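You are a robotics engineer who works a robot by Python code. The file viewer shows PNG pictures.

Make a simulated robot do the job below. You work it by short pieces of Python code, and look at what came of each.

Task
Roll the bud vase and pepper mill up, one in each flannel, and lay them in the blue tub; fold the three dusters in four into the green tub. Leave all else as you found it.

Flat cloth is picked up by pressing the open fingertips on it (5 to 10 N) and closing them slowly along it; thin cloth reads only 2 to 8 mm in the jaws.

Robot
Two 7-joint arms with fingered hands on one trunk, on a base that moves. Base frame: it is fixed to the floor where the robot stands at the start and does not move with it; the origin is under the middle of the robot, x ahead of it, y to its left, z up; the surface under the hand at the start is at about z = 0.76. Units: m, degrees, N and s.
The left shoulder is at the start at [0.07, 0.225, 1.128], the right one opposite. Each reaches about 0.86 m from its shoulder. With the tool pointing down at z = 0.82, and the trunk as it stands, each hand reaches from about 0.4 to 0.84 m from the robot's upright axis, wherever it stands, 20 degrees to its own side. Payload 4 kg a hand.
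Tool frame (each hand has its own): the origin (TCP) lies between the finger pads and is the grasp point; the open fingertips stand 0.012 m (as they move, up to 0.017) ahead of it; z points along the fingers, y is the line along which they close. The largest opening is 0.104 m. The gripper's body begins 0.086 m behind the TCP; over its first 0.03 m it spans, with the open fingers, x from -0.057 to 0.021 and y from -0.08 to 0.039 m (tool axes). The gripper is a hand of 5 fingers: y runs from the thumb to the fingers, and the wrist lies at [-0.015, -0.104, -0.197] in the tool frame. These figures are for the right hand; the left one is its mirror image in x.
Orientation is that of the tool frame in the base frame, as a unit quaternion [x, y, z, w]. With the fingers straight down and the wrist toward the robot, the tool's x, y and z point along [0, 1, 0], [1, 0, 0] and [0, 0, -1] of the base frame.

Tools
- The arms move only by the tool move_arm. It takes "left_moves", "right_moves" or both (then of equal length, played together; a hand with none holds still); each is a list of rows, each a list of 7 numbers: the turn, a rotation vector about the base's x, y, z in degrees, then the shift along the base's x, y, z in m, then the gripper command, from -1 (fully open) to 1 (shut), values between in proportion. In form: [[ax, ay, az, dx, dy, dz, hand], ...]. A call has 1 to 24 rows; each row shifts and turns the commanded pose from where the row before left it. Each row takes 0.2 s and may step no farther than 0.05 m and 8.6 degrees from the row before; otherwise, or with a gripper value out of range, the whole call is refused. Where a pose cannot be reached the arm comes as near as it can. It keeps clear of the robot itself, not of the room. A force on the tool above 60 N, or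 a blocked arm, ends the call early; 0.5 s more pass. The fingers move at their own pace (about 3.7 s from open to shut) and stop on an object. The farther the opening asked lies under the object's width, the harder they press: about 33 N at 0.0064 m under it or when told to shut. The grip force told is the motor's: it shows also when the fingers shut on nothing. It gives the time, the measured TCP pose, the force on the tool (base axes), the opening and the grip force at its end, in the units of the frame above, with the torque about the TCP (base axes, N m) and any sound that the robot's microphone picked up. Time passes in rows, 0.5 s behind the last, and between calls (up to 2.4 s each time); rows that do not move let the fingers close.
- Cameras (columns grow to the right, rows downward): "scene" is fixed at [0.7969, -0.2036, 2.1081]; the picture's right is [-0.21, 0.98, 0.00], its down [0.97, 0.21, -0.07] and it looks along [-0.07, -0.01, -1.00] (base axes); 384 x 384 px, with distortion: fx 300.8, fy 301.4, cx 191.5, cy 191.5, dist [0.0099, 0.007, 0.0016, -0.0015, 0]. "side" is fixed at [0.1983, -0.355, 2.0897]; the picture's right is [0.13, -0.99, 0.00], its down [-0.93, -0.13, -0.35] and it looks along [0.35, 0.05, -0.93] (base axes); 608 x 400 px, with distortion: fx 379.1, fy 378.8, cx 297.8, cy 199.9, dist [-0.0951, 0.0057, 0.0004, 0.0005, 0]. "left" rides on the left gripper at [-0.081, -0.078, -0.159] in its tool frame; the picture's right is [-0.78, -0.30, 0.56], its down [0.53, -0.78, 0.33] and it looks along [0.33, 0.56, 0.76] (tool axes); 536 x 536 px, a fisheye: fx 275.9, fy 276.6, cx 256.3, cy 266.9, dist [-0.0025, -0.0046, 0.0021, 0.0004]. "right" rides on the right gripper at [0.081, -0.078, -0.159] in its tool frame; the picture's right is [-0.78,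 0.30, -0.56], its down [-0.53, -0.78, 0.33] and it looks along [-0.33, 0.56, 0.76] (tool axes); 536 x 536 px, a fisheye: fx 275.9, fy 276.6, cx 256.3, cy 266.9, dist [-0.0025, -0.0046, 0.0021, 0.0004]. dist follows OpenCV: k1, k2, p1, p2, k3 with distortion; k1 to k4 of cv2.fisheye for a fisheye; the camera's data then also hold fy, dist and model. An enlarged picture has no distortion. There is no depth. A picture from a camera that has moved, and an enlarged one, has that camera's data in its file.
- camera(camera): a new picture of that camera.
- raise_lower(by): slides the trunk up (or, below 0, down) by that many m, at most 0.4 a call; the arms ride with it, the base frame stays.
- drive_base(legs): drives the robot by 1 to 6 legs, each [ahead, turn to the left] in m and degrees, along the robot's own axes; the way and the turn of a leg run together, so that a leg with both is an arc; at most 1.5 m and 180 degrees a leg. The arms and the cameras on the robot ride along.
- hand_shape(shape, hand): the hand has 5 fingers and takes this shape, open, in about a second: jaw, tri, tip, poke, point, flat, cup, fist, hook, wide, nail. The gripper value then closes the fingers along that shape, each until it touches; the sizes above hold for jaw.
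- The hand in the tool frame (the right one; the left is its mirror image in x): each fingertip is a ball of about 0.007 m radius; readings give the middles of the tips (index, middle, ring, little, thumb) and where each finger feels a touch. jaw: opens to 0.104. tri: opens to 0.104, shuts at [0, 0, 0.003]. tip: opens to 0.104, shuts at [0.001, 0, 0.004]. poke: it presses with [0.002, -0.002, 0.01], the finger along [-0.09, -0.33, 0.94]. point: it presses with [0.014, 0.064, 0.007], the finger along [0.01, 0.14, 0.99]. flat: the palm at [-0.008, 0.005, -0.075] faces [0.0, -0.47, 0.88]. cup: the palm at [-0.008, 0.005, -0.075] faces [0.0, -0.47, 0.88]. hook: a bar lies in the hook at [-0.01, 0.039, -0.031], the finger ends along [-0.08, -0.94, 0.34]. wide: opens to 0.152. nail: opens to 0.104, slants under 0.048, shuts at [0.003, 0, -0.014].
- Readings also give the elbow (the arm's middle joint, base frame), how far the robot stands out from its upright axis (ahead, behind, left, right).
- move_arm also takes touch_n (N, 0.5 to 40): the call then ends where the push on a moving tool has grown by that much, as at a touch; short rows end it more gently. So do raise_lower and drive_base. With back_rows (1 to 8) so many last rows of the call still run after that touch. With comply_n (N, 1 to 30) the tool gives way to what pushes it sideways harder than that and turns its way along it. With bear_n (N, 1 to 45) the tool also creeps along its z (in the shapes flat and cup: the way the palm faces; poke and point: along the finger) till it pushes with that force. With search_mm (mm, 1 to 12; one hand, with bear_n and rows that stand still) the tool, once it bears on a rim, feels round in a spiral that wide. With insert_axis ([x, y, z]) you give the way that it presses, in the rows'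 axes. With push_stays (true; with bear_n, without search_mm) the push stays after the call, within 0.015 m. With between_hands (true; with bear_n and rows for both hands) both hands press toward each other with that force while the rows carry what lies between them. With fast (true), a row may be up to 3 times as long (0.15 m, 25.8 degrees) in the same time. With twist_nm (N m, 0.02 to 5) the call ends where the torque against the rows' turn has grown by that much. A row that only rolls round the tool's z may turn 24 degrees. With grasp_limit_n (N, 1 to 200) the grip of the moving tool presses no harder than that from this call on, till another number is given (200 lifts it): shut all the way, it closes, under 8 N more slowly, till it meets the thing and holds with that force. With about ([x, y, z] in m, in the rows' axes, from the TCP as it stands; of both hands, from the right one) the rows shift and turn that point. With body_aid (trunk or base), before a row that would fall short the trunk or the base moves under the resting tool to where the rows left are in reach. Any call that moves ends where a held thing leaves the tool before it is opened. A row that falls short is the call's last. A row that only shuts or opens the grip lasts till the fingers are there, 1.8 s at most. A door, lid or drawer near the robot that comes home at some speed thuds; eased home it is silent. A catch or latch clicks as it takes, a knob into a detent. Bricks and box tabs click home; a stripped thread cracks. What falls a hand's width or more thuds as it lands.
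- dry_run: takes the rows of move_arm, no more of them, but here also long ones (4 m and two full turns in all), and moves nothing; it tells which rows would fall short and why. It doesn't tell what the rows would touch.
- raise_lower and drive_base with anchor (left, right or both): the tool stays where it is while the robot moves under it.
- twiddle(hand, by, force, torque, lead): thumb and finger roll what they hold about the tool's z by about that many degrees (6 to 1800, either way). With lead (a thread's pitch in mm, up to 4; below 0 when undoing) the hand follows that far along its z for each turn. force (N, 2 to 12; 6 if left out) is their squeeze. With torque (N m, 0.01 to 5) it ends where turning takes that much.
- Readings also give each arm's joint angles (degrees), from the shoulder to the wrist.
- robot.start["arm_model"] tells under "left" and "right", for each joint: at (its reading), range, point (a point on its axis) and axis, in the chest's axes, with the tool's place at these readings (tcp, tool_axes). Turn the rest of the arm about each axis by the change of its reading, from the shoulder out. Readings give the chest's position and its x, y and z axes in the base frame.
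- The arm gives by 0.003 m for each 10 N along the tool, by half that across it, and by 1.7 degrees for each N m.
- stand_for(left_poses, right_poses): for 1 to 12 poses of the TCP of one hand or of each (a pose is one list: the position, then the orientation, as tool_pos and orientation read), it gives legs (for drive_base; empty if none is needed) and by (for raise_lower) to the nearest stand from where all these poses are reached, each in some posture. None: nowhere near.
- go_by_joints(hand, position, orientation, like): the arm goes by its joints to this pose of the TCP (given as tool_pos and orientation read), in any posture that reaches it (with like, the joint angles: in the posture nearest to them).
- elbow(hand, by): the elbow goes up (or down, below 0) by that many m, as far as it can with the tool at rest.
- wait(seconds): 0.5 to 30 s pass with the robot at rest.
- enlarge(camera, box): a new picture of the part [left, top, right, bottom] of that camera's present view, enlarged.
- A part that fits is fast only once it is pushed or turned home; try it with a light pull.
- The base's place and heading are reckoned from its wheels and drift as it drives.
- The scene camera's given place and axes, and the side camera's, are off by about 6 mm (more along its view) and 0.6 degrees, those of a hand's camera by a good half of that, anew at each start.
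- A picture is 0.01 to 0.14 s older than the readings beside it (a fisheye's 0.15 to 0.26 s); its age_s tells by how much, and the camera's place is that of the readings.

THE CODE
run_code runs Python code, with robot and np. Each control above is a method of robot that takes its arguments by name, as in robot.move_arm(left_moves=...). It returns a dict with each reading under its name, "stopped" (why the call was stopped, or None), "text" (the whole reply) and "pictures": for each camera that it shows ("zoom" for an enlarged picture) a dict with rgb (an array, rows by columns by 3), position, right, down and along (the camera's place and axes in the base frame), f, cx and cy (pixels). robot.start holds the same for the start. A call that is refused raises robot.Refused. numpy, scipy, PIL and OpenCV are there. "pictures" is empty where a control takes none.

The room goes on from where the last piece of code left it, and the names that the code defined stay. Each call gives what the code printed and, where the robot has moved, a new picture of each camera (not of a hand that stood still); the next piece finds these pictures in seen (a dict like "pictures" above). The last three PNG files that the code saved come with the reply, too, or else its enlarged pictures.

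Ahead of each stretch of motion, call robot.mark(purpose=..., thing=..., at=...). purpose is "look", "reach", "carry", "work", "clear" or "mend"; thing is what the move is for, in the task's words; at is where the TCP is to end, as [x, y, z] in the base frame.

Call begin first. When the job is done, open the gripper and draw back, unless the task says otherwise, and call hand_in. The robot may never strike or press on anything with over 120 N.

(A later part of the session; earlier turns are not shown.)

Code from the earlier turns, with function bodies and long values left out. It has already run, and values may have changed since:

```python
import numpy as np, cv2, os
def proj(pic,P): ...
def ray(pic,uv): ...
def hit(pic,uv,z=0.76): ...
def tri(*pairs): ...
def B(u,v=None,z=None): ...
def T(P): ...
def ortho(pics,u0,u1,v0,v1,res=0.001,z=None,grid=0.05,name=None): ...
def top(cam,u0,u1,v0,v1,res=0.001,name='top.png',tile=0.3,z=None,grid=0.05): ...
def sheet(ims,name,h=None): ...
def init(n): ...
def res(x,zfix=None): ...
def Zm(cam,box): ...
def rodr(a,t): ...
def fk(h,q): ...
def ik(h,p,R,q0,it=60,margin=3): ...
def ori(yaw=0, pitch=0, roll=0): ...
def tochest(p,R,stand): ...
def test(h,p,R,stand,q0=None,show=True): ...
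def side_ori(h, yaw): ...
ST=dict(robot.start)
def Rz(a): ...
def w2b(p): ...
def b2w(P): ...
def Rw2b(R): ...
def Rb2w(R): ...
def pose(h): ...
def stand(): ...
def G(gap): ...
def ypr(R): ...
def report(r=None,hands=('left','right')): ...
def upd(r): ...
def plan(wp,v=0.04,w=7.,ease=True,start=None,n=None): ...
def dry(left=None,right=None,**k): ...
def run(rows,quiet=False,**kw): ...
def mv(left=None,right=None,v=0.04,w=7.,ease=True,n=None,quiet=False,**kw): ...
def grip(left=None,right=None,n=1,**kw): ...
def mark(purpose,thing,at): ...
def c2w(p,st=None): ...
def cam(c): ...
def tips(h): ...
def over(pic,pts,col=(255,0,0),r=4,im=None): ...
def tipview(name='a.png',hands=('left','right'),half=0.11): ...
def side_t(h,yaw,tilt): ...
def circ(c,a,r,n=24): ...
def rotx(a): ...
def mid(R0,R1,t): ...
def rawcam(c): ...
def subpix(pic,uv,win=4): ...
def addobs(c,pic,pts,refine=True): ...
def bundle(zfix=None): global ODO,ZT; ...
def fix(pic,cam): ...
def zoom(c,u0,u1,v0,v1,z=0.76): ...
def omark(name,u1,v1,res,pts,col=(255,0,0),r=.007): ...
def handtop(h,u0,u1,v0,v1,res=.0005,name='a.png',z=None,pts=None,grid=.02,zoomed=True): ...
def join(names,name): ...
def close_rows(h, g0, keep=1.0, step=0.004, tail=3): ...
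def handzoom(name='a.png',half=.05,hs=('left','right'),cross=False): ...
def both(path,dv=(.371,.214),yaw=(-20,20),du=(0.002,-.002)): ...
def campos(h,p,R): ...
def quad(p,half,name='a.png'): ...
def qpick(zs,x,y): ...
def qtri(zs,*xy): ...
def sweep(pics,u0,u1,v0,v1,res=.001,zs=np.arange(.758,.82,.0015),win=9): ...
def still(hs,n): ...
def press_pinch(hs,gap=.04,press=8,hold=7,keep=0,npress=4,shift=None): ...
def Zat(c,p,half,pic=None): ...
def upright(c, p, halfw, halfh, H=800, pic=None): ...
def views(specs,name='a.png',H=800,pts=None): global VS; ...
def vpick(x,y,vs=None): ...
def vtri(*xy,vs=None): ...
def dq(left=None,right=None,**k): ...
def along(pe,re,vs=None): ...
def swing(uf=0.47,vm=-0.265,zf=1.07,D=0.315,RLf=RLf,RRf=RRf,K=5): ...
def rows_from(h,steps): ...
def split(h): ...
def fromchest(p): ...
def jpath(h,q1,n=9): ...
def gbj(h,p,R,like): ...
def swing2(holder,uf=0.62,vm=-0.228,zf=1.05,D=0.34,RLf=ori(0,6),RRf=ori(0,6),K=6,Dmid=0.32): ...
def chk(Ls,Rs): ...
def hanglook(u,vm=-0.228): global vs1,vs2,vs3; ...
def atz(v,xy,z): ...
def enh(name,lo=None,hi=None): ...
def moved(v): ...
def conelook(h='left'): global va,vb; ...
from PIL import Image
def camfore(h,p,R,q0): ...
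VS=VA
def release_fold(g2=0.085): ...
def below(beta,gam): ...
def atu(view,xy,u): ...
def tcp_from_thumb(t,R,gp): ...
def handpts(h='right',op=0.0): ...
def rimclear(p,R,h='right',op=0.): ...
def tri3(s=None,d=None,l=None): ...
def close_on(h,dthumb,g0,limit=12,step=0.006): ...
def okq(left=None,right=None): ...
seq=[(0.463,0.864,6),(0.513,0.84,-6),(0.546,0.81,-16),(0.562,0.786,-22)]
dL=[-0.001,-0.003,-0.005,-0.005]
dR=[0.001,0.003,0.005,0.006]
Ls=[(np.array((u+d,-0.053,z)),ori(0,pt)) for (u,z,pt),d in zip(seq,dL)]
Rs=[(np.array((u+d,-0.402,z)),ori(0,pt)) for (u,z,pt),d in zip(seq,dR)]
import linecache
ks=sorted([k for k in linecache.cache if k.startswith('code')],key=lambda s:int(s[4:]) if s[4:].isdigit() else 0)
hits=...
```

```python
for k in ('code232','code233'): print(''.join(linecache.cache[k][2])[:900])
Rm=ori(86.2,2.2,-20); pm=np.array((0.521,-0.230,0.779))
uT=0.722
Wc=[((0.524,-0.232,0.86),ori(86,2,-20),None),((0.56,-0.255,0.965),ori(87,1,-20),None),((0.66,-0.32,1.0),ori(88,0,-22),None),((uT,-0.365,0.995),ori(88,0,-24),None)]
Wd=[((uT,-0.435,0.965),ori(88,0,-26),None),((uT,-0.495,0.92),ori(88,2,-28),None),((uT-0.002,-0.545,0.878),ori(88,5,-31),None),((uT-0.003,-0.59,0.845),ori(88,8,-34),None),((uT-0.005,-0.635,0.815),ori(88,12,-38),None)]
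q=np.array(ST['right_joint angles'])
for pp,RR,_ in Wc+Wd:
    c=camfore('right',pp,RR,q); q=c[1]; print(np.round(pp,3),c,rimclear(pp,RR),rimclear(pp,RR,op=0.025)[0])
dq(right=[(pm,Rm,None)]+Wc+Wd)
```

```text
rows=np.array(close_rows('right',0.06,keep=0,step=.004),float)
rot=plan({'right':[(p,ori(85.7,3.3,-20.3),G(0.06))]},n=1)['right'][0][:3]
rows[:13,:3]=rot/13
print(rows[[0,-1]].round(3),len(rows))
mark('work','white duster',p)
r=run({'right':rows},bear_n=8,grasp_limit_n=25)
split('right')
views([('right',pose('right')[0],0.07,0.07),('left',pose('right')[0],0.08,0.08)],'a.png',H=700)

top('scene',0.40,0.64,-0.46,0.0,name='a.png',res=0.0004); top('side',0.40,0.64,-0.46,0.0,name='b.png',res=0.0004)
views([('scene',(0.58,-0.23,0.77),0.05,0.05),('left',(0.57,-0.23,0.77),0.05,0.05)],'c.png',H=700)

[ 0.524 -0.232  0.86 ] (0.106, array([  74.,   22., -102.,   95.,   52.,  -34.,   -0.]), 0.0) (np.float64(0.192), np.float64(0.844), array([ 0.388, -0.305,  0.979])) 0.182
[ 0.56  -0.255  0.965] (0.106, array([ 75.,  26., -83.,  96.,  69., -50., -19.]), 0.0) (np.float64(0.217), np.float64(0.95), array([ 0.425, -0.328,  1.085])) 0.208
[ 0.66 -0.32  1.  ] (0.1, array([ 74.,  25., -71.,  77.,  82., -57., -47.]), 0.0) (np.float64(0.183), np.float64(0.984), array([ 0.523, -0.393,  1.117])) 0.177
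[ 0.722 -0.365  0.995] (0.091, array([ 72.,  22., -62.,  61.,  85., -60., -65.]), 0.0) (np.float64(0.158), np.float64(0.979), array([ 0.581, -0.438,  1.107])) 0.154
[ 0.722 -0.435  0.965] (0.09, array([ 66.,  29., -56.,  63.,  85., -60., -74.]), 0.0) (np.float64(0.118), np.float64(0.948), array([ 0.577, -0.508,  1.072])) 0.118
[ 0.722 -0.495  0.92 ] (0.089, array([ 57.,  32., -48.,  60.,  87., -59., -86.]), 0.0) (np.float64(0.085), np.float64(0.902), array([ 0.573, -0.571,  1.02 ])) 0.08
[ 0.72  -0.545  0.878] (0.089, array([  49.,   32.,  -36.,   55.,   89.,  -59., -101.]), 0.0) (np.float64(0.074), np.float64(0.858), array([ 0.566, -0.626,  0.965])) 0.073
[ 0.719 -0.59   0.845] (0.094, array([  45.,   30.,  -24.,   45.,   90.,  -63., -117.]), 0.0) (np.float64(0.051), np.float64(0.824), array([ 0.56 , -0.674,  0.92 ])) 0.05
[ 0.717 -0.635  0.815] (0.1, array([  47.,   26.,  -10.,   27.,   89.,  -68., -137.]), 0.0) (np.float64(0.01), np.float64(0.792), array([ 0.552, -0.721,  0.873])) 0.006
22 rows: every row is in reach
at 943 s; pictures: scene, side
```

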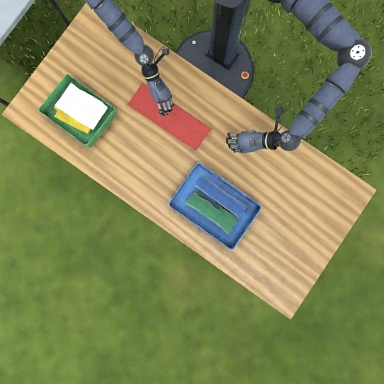

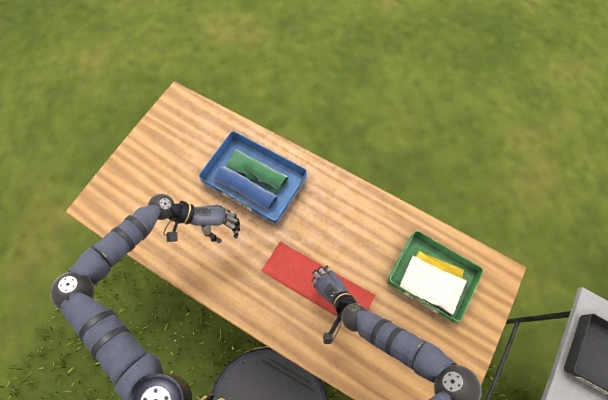

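```python
mark('reach','red duster',pm)
r=mv(right=[(pm+[0.001,-0.008,0.04],Rm,G(0.06)),(pm,Rm,G(0.06))],v=0.02,quiet=True)
r=run({'right':[[0,0,0,0,0,0,G(0.06)]]*6},bear_n=9)
split('right'); print(tips('right'))
```

```text
right p [ 0.5232 -0.229   0.7734] ypr [ 86.    2.  -20.1] F [-1.4  0.9  9.2] gap 0.0603 gf 0.0 q [  81.    9. -130.   83.   23.  -14.   45.] elb [ 0.41 -0.56  1.17]
  > right_touch: [-, -, -, -, [0.0025, -0.043, 0.0121]]
  > right joints allow a turn about the tool's z of: [130.0, -20.0]
F [-1.4  0.9  9.2] torque tool [ 0.609  0.106 -0.251] touch [False, False, False, False, True] gap 0.0603
[[ 0.5218 -0.1911  0.7693]
 [ 0.5375 -0.1928  0.7745]
 [ 0.5507 -0.194   0.784 ]
 [ 0.562  -0.1933  0.8009]
 [ 0.5217 -0.2674  0.7691]]
at 947 s; pictures: scene, right, side
```

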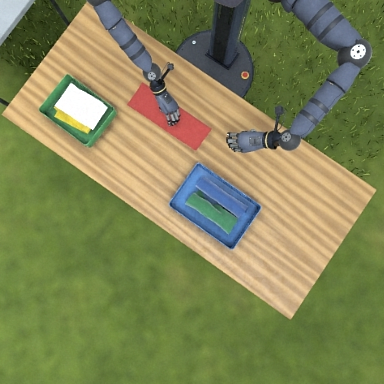

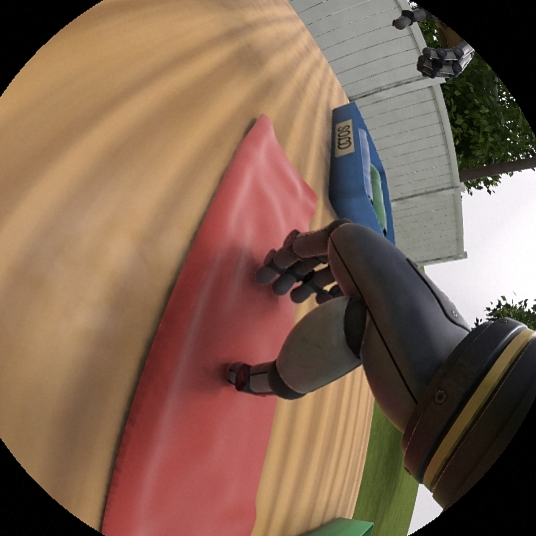

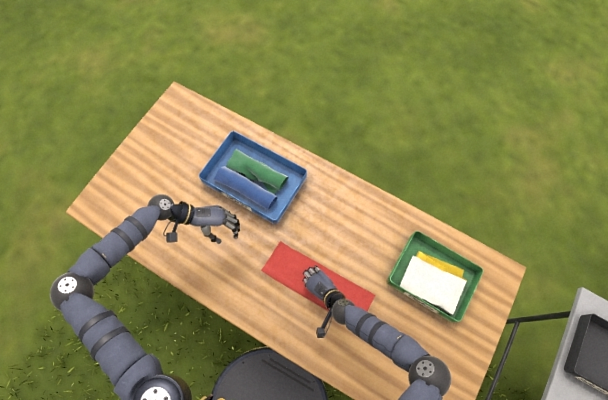

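```python
p,R=pose('right')
rot=plan({'right':[(p,ori(86.0,1.0,-20.1),G(0.06))]},n=1)['right'][0][:3]
rows=np.zeros((4,7)); rows[:,6]=G(0.06); rows[:2,:3]=rot/2
r=run({'right':rows},bear_n=9)
split('right'); print(tips('right')[[0,4]])
```

```text
right p [ 0.5239 -0.2289  0.7732] ypr [ 86.2   1.5 -20.1] F [-0.4 -0.9  9.6] gap 0.0590 gf 0.1 q [  82.    9. -130.   83.   24.  -14.   45.] elb [ 0.41 -0.56  1.17]
  > right_touch: [[0.0103, 0.0381, 0.0115], -, -, -, [0.0039, -0.0426, 0.0109]]
  > right joints allow a turn about the tool's z of: [130.0, -20.0]
F [-0.4 -0.9  9.6] torque tool [ 0.209  0.11  -0.17 ] touch [True, False, False, False, True] gap 0.059
[[ 0.5215 -0.1927  0.7678]
 [ 0.522  -0.2665  0.7695]]
at 948 s; pictures: scene, side
```

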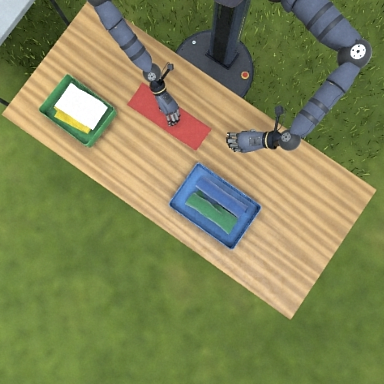

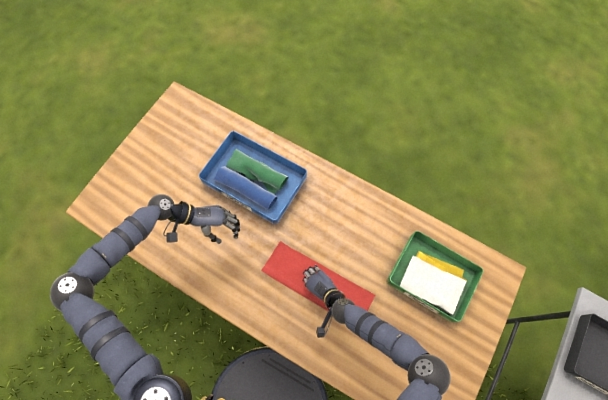

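```python
p,R=pose('right')
rows=np.array(close_rows('right',0.059,keep=0,step=.004),float)
rot=plan({'right':[(p,ori(86.2,2.9,-20.3),G(0.06))]},n=1)['right'][0][:3]
rows[:13,:3]=rot/13
mark('work','red duster',p)
r=run({'right':rows},bear_n=8.5,grasp_limit_n=25)
split('right')
views([('right',pose('right')[0],0.07,0.07),('left',pose('right')[0],0.08,0.07)],'a.png',H=700)
top('scene',0.40,0.64,-0.46,0.0,name='b.png',res=0.0004)
```

```text
right p [ 0.5274 -0.2275  0.7759] ypr [ 86.1   3.  -20.4] F [ 4.3  1.1 12.7] gap 0.0048 gf 24.9 q [  81.   10. -128.   83.   22.  -14.   44.] elb [ 0.41 -0.57  1.16]
  > right_touch: [[0.0159, 0.01, 0.0109], -, -, -, -]
  > right joints allow a turn about the tool's z of: [130.0, -20.0]
F [ 4.3  1.1 12.7] torque tool [-0.034  0.217  0.164] touch [True, False, False, False, False] gap 0.0048
[700, 800]
at 952 s; pictures: scene, right, side, a.png, b.png
```

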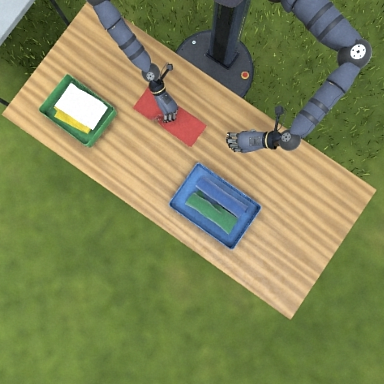

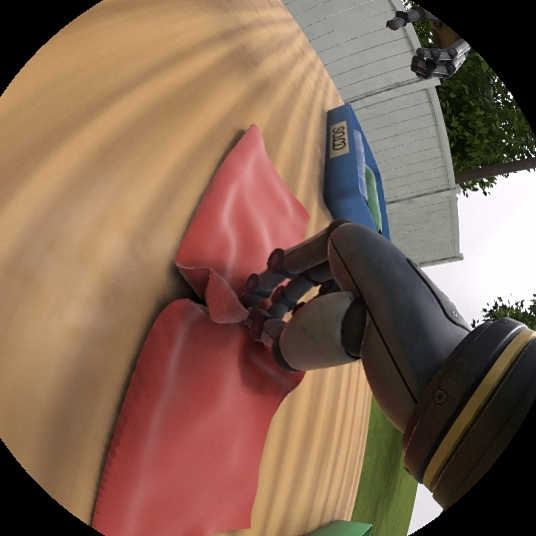

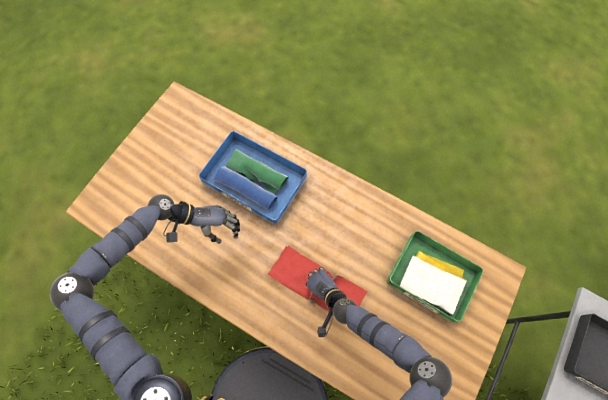

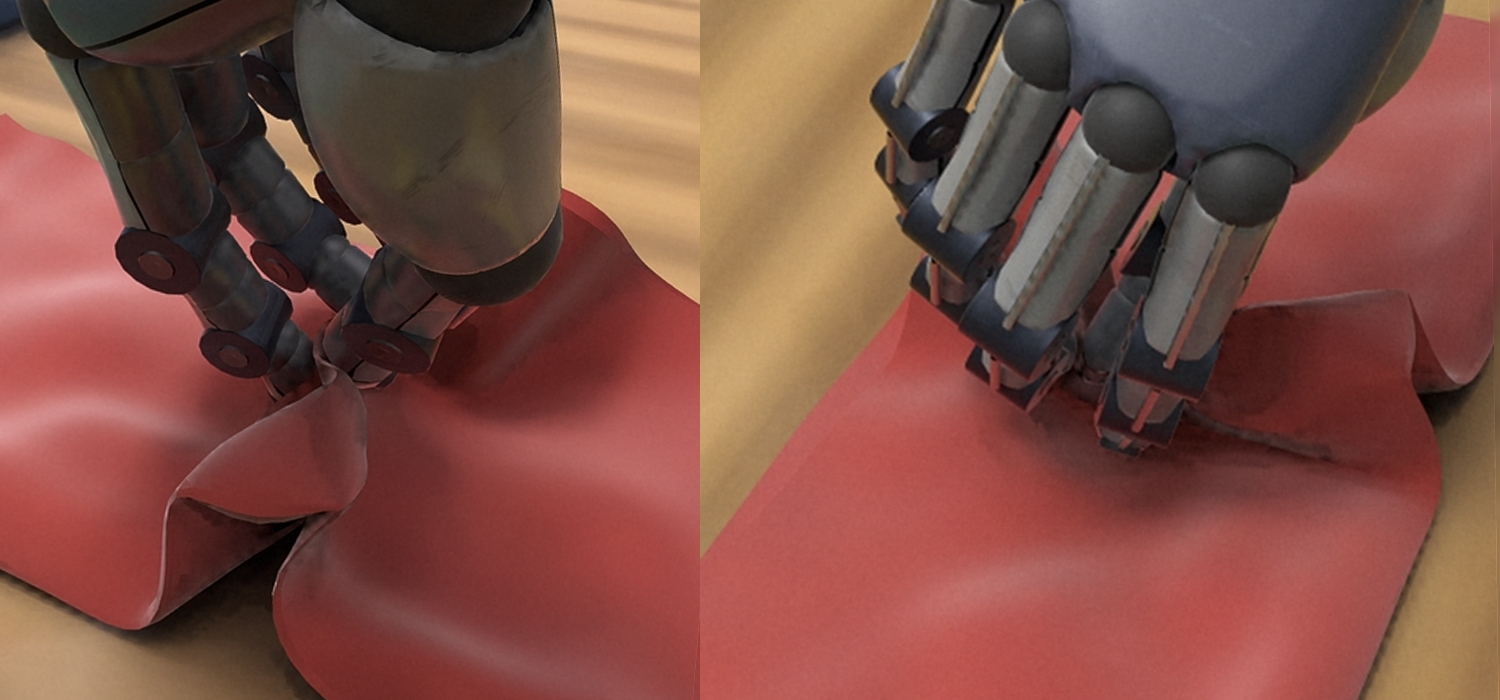

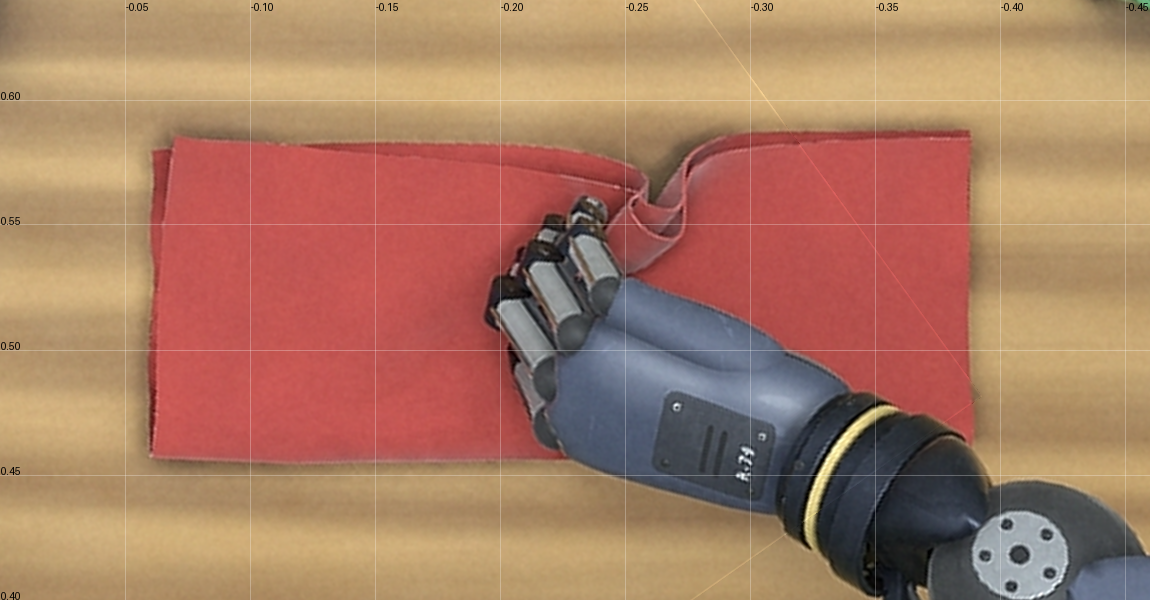

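```python
Wc=[((0.527,-0.2275,0.86),ori(86.5,2,-20),None),((0.545,-0.238,0.96),ori(87,1,-20),None),((0.64,-0.295,1.005),ori(88,0,-20),None),((0.724,-0.355,0.995),ori(88,0,-20),None)]
mark('carry','red duster',Wc[-1][0])
mv(right=Wc,v=0.03,w=6)
p,R=pose('right')
views([('right',p+[0,0,-0.09],0.12,0.14),('left',p+[0,0,-0.09],0.12,0.14)],'a.png',H=650); VA=list(VS)
views([('scene',p+[0,0,-0.12],0.13,0.13),('side',p+[0,0,-0.12],0.13,0.13)],'b.png',H=600); VB=list(VS)
```

```text
right p [ 0.7211 -0.3575  0.9876] ypr [ 88.   -0.5 -19.9] F [ 0.8  0.7 -0.6] gap 0.0002 gf 10.6 q [  89.   20. -100.   54.  120.  -47.  -71.] elb [ 0.4  -0.62  1.22]
  > right joints allow a turn about the tool's z of: [20.0, -30.0]
[557, 557]
[600, 600]
at 956 s; pictures: scene, right, side, a.png, b.png
```

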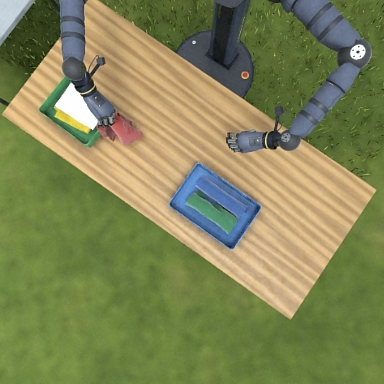

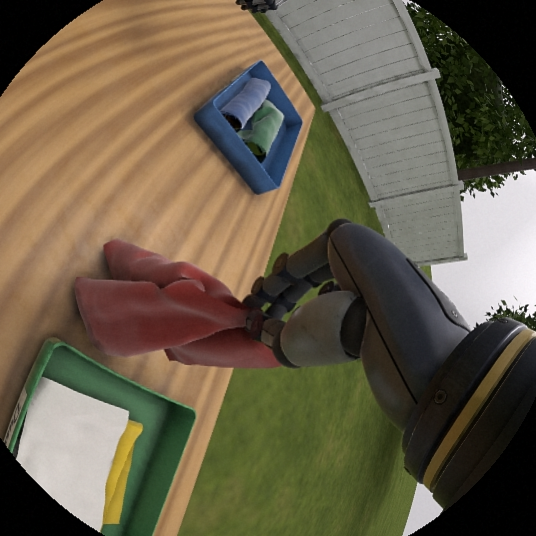

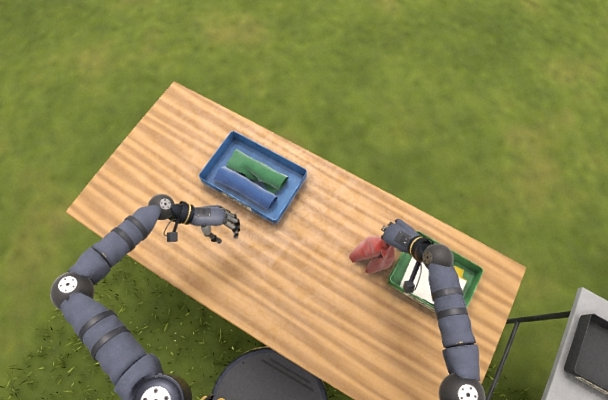

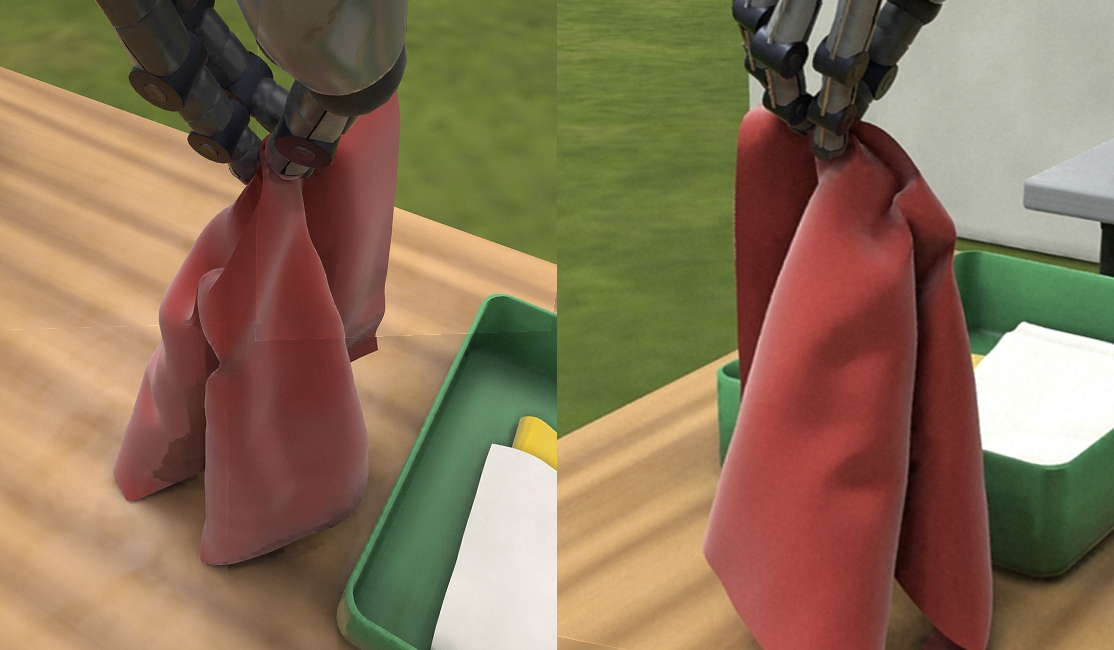

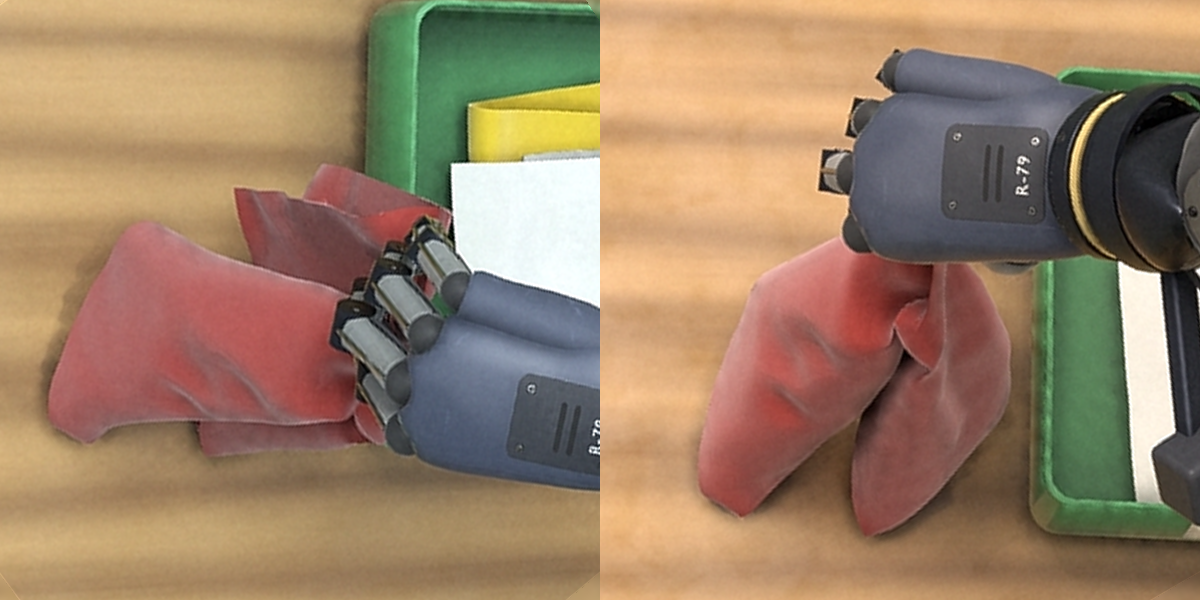

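```python
p,R=pose('right'); print(ST['right_fingertips'],ST['right_gripper_force'],ST['right_finger_gap'])
def gam(n,g=0.65):
    im=np.array(Image.open(n)).astype(float); Image.fromarray((255*(im/255)**g).astype(np.uint8)).save(n)
views([('right',(0.70,-0.35,0.87),0.12,0.15),('left',(0.70,-0.35,0.87),0.12,0.15)],'a.png',H=900); VA=list(VS); gam('a.png')
views([('scene',(0.72,-0.35,0.85),0.12,0.12),('side',(0.70,-0.35,0.85),0.12,0.12)],'b.png',H=750); VB=list(VS); gam('b.png',0.8)
```

```text
[[0.0071, 0.0108, 0.0061], [-0.0107, 0.0067, 0.0037], [-0.0275, 0.0016, -0.0001], [-0.0432, 0.0036, -0.0119], [0.001, -0.0016, 0.001]] 10.6 0.0002
[720, 720]
[750, 750]
at 956 s; pictures: a.png, b.png
```

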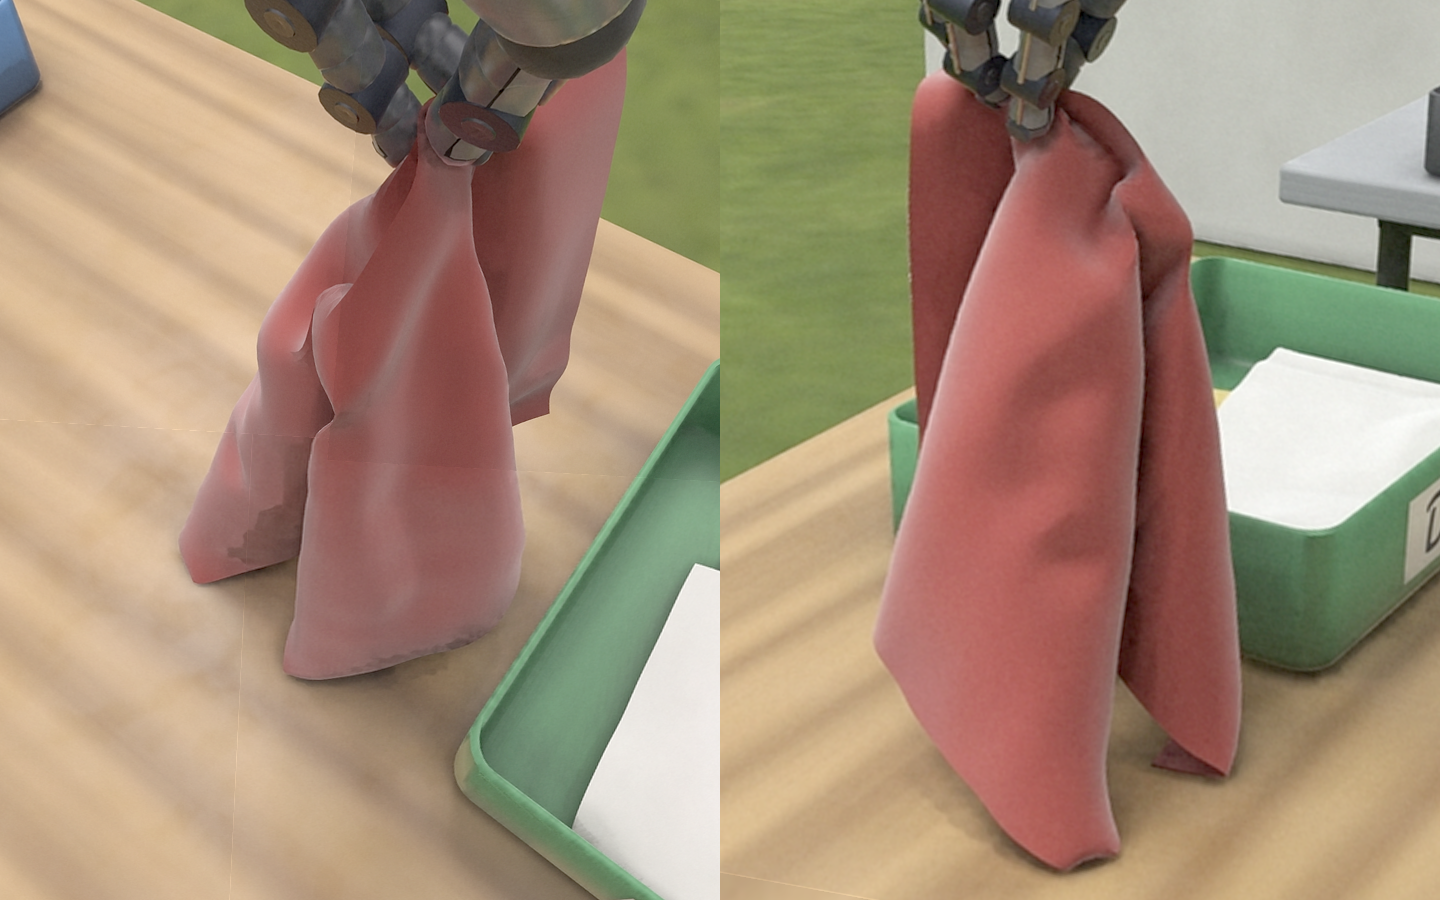

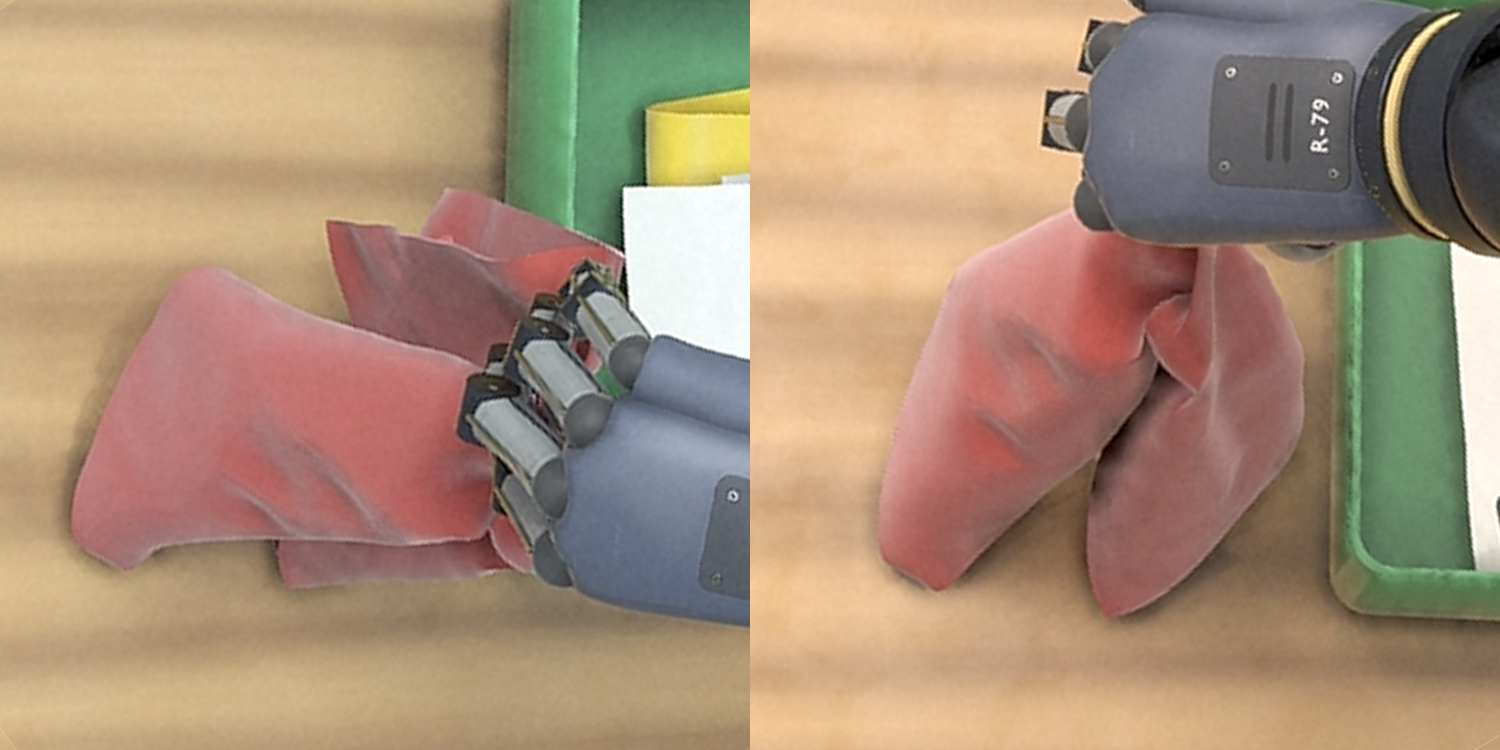

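```python
def t4(r=None,l=None,s=None,d=None):
    pk=[]
    if r: pk.append(vpick(*r,vs=VA))
    if l: pk.append(vpick(*l,vs=VA))
    if s: pk.append(vpick(*s,vs=VB))
    if d: pk.append(vpick(*d,vs=VB))
    P,e=tri(*pk); return T(P).round(4),np.round(e,4),round(float(np.linalg.norm(T(P)-p)),3)
print('left leg tip a',t4(r=(197,582),l=(1118,850),s=(130,570),d=(938,590)))
print('left leg tip b',t4(r=(180,548),l=(1062,870),s=(73,530),d=(882,555)))
print('left bulge',t4(l=(875,645),s=(200,268)))
print('right leg tip',t4(r=(288,675),l=(1228,775),d=(1115,617)))
print('right bulge',t4(r=(520,590),d=(1300,420)))
print('far corner right',t4(r=(549,412),s=(445,188)))
print('kink',t4(r=(333,420),l=(1190,255),d=(1200,392)))
print('kink l',t4(r=(300,348),l=(1137,235),d=(1145,345)))
print(atz(VA[1],(1155-720,768),0.762),atz(VA[1],(1168-720,740),0.765))
print(atz(VB[0],(330,222),0.80))
```

```text
left leg tip a (array([ 0.6506, -0.2947,  0.7622]), array([0.0028, 0.0012, 0.0009, 0.0011]), 0.244)
left leg tip b (array([ 0.6618, -0.2764,  0.7599]), array([0.0002, 0.0027, 0.002 , 0.0013]), 0.249)
left bulge (array([ 0.7537, -0.3062,  0.8007]), array([0.0015, 0.0015]), 0.197)
right leg tip (array([ 0.6428, -0.3535,  0.7614]), array([0.0021, 0.001 , 0.0011]), 0.239)
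right bulge (array([ 0.697 , -0.4126,  0.8344]), array([0.0072, 0.0072]), 0.165)
far corner right (array([ 0.7797, -0.3857,  0.8243]), array([0.0018, 0.0018]), 0.176)
kink (array([ 0.6683, -0.3648,  0.9399]), array([0.0017, 0.0009, 0.0011]), 0.071)
kink l (array([ 0.6782, -0.3484,  0.9483]), array([0.0004, 0.0005, 0.0008]), 0.059)
[ 0.664 -0.343  0.762] [ 0.668 -0.357  0.765]
[ 0.767 -0.353  0.8  ]
at 956 s; pictures: none, as the robot has not moved
```

```python
p,R=pose('right'); pl,Rl=pose('left')
Rs_=side_t('left',-60,10)
Rw=[((0.70,-0.345,1.06),ori(86,3,-18),None),((0.63,-0.31,1.12),ori(80,8,-14),None),((0.58,-0.29,1.14),ori(75,12,-10),None)]
Lw=[((0.46,0.02,0.95),mid(Rl,Rs_,0.35),G(0.036)),((0.445,-0.06,0.93),mid(Rl,Rs_,0.75),G(0.036)),((0.435,-0.13,0.91),Rs_,G(0.036))]
ql=np.array(ST['left_joint angles'])
for l in Lw:
    a=camfore('left',l[0],l[1],ql); ql=a[1]; print(a)
if dq(left=Lw,right=Rw):
    mark('mend','red duster',Rw[-1][0])
    mv(left=Lw,right=Rw,v=0.022,w=6.5)
```

```text
(0.106, array([ -8.,  68.,  -5.,  98., 134., -45., -33.]), 0.0)
(0.106, array([-23.,  36.,   9., 114., 102., -32.,   2.]), 0.0)
(0.106, array([-28.,  27.,  -5., 120.,  72.,  -9.,  33.]), 0.0)
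14 rows: every row is in reach
left p [ 0.4352 -0.1303  0.9105] ypr [ 30.1   0.1 -80. ] F [-5.6  2.5 -2.1] gap 0.0365 gf 0.1 q [-26.  38. -13. 120. 144.   4. -34.] elb [-0.03  0.11  0.98]
right p [ 0.5796 -0.2904  1.1409] ypr [74.9 12.1 -9.9] F [ 0.6 -0.7  0.2] gap 0.0002 gf 11.3 q [ 114.   32. -108.   95.  115.  -34.  -20.] elb [ 0.36 -0.68  1.34]
  > left joints allow a turn about the tool's z of: [190.0, -30.0]
  > right joints allow a turn about the tool's z of: [10.0, -150.0]
at 960 s; pictures: scene, right, left, side
```

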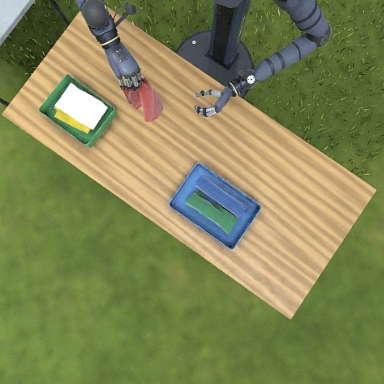

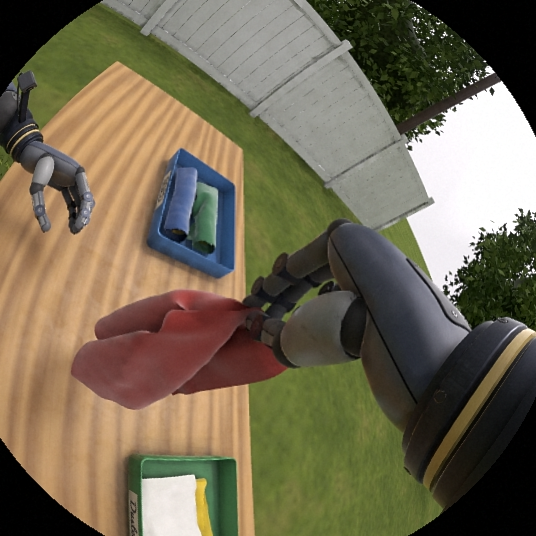

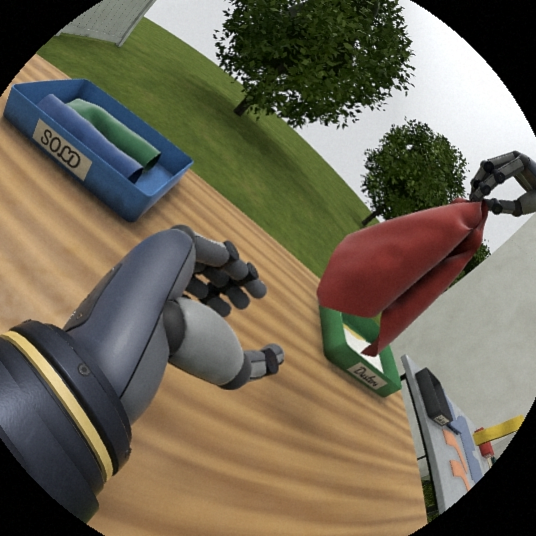

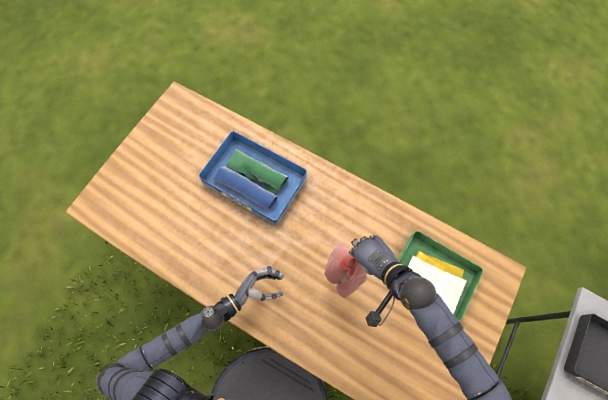

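```python
p,R=pose('right'); c=p+[-0.01,0,-0.16]
views([('left',c,0.15,0.17),('right',c,0.14,0.15)],'a.png',H=800); VA=list(VS); gam('a.png')
views([('scene',c,0.13,0.13),('side',c,0.13,0.13)],'b.png',H=700); VB=list(VS); gam('b.png',0.8)
```

```text
[705, 746]
[700, 700]
at 962 s; pictures: a.png, b.png
```

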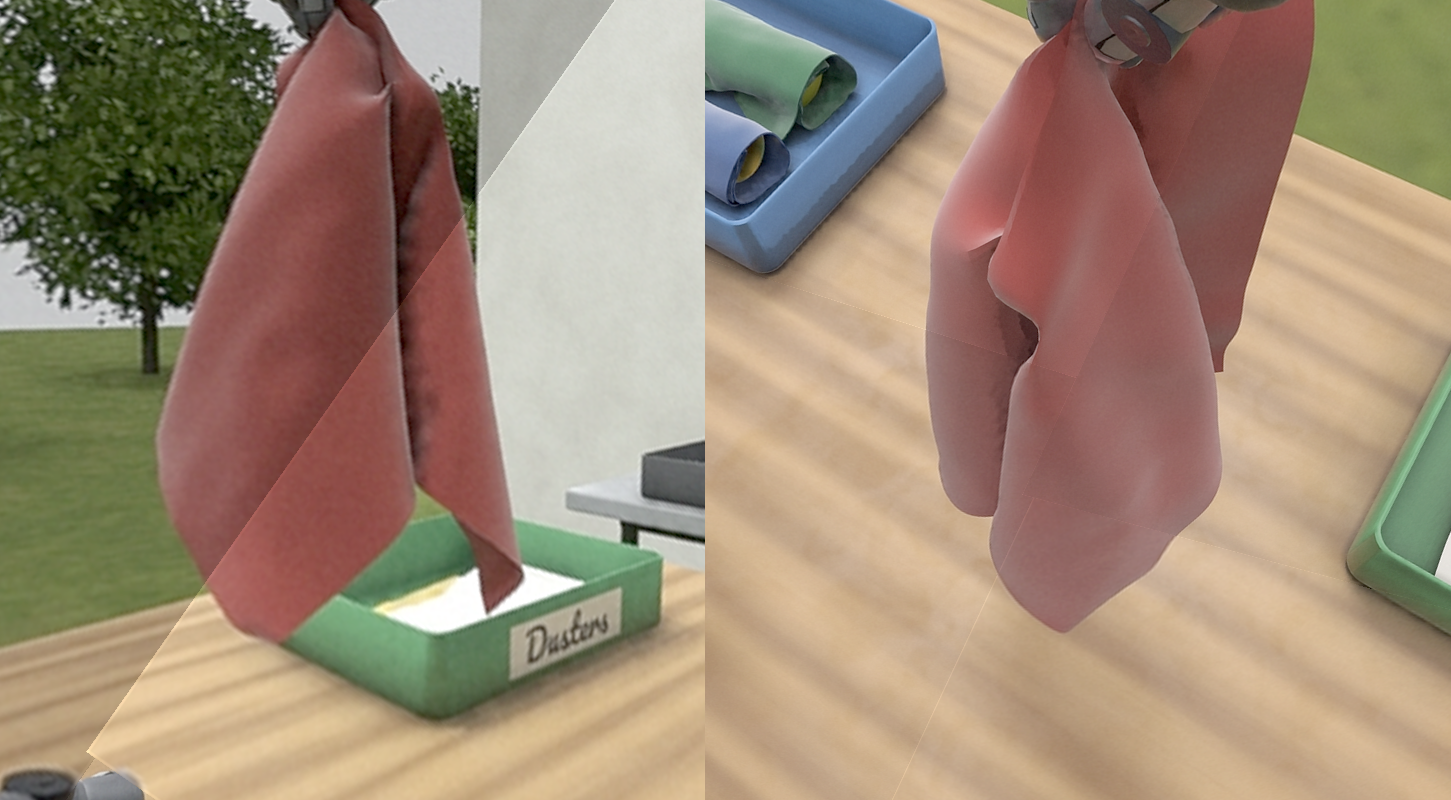

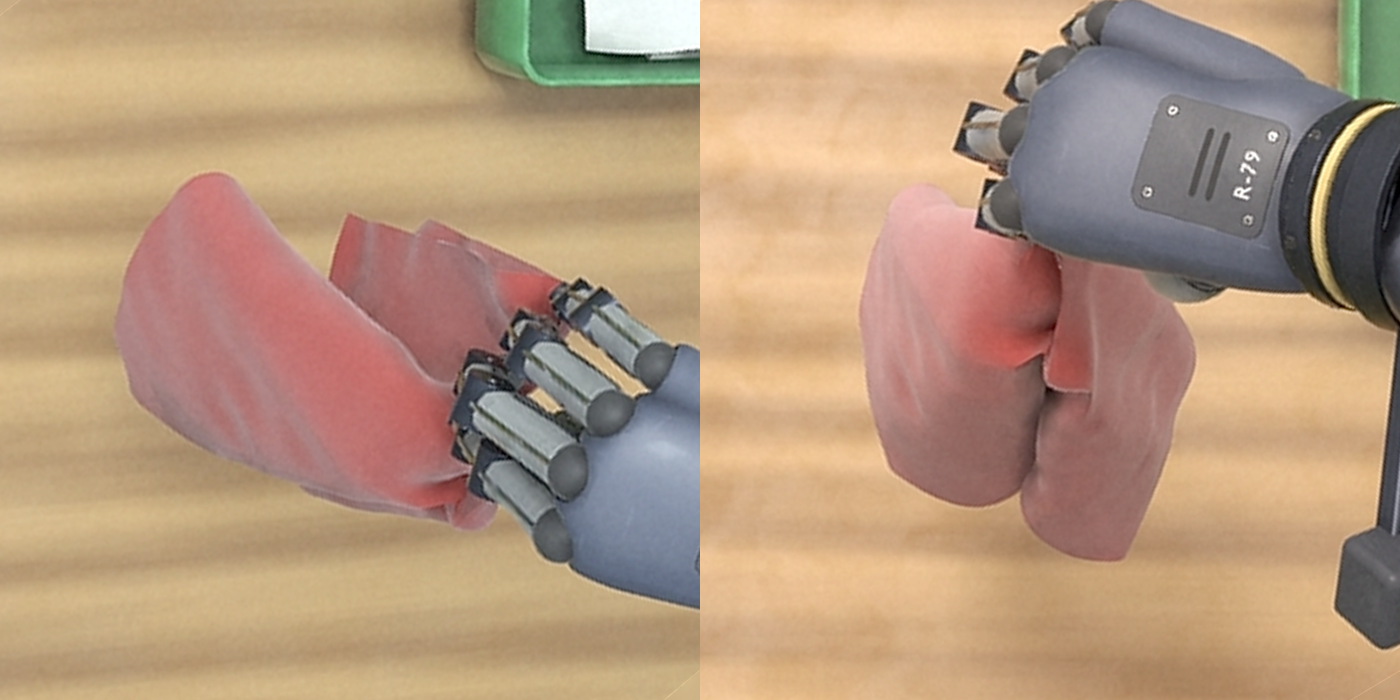

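```python
print('right leg fold bottom',t4(r=(1066,632),l=(523,578),d=(1125,558)))
print('right leg near bulge',t4(r=(992,550),d=(1025,510)))
print('left leg near bulge',t4(r=(970,515),l=(413,512),d=(985,505)))
print('left leg tip',t4(l=(280,645),s=(130,390)), t4(l=(240,630),s=(117,330)))
print('left bulge',t4(l=(158,450),s=(215,175)))
print('far corners',t4(r=(1222,371),s=(430,222)))
views([('left',(0.545,-0.29,0.91),0.085,0.065)],'c.png',H=900); V1=VS[0]; gam('c.png',0.6)
```

```text
right leg fold bottom (array([ 0.504 , -0.3233,  0.9115]), array([0.0022, 0.0007, 0.002 ]), 0.244)
right leg near bulge (array([ 0.517 , -0.2826,  0.927 ]), array([0.0014, 0.0014]), 0.223)
left leg near bulge (array([ 0.5172, -0.2703,  0.9449]), array([0.0024, 0.0027, 0.0032]), 0.207)
left leg tip (array([ 0.5415, -0.2297,  0.8971]), array([0.0003, 0.0003]), 0.254) (array([ 0.5648, -0.2264,  0.8963]), array([0.0018, 0.0018]), 0.253)
left bulge (array([ 0.6366, -0.2406,  0.9583]), array([0.0053, 0.0053]), 0.198)
far corners (array([ 0.6146, -0.3281,  0.9692]), array([0.0016, 0.0016]), 0.179)
[1176]
at 962 s; pictures: c.png
```

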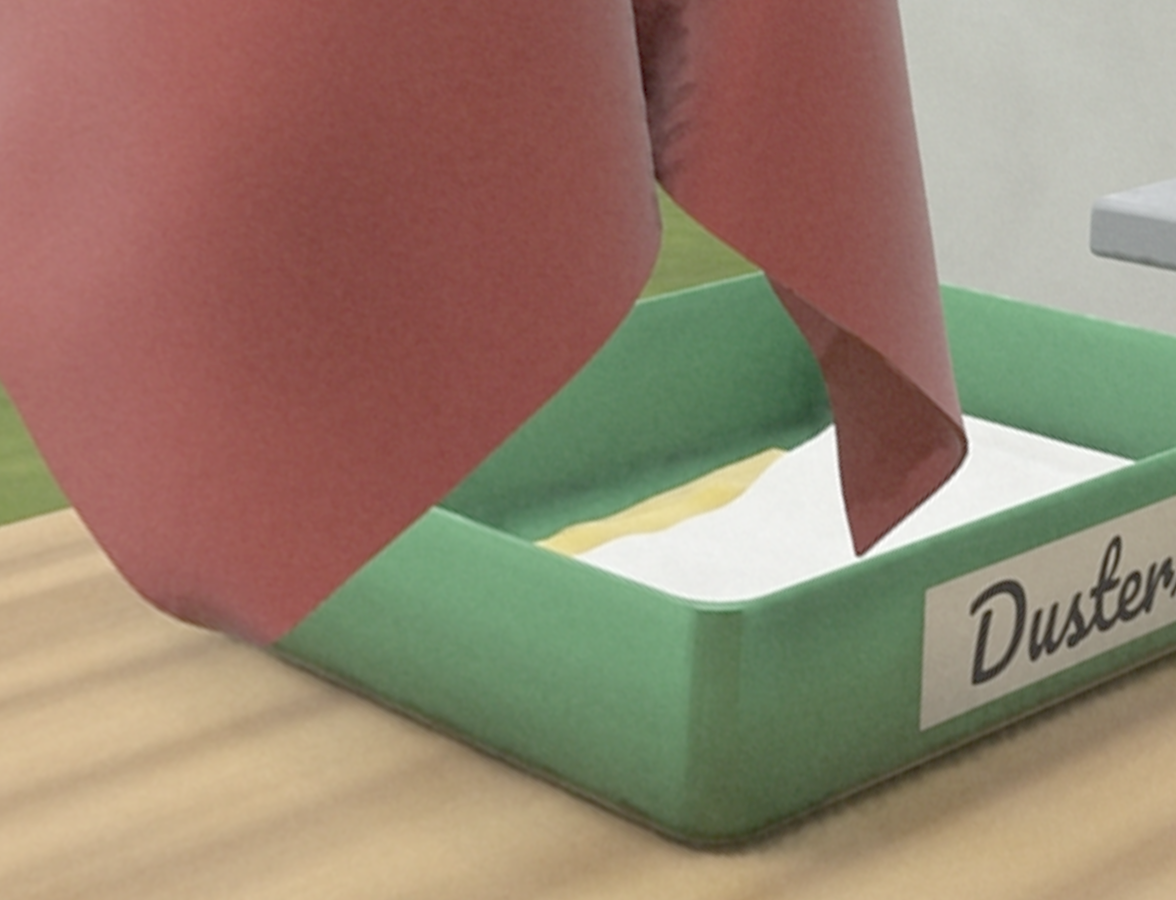

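```python
p,R=pose('right'); pl,Rl=pose('left'); p_old=p.copy()
Rq=side_t('left',-35,-14)
Lw=[((0.44,-0.21,0.935),mid(Rl,Rq,0.6),G(0.034)),((0.462,-0.288,0.957),Rq,G(0.034))]
Rw=[(p+[0,0,0.045],R,None),(p+[0,0,0.07],R,None)]
ql=np.array(ST['left_joint angles'])
for l in Lw+[((0.53,-0.335,0.975),Rq)]:
    a=camfore('left',l[0],l[1],ql); ql=a[1]; print(a, (np.array(l[0])+l[1]@np.array([0.015,-0.104,-0.197])).round(3))
if dq(left=Lw+[((0.53,-0.335,0.975),Rq)],right=Rw+[Rw[-1]]):
    mark('reach','red duster',Lw[-1][0])
    mv(left=Lw,right=Rw,v=0.022,w=6)
```

```text
(0.106, array([-31., -11.,  -6., 117., 117., -12., -37.]), 0.0) [ 0.229 -0.145  0.903]
(0.106, array([-30., -20., -13., 106., 161., -22., -95.]), 0.077) [ 0.249 -0.266  0.895]
(0.106, array([ -18.,  -20.,  -11.,   96.,  161.,  -18., -102.]), 0.161) [ 0.317 -0.313  0.913]
9 rows: every row is in reach
left p [ 0.4624 -0.2883  0.957 ] ypr [  55.3   -0.3 -104.2] F [-7.   0.1 -2.5] gap 0.0343 gf 0.0 q [ -6.  12. -51. 105.  81.  53.  14.] elb [ 0.05 -0.03  0.9 ]
right p [ 0.5806 -0.2906  1.2109] ypr [75.  12.  -9.9] F [0.1 0.3 0. ] gap 0.0002 gf 10.9 q [ 118.   31. -103.   90.  120.  -42.  -21.] elb [ 0.35 -0.68  1.36]
  > left joints allow a turn about the tool's z of: [360.0, -80.0]
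  > right joints allow a turn about the tool's z of: [150.0, -100.0]
at 966 s; pictures: scene, right, left, side
```

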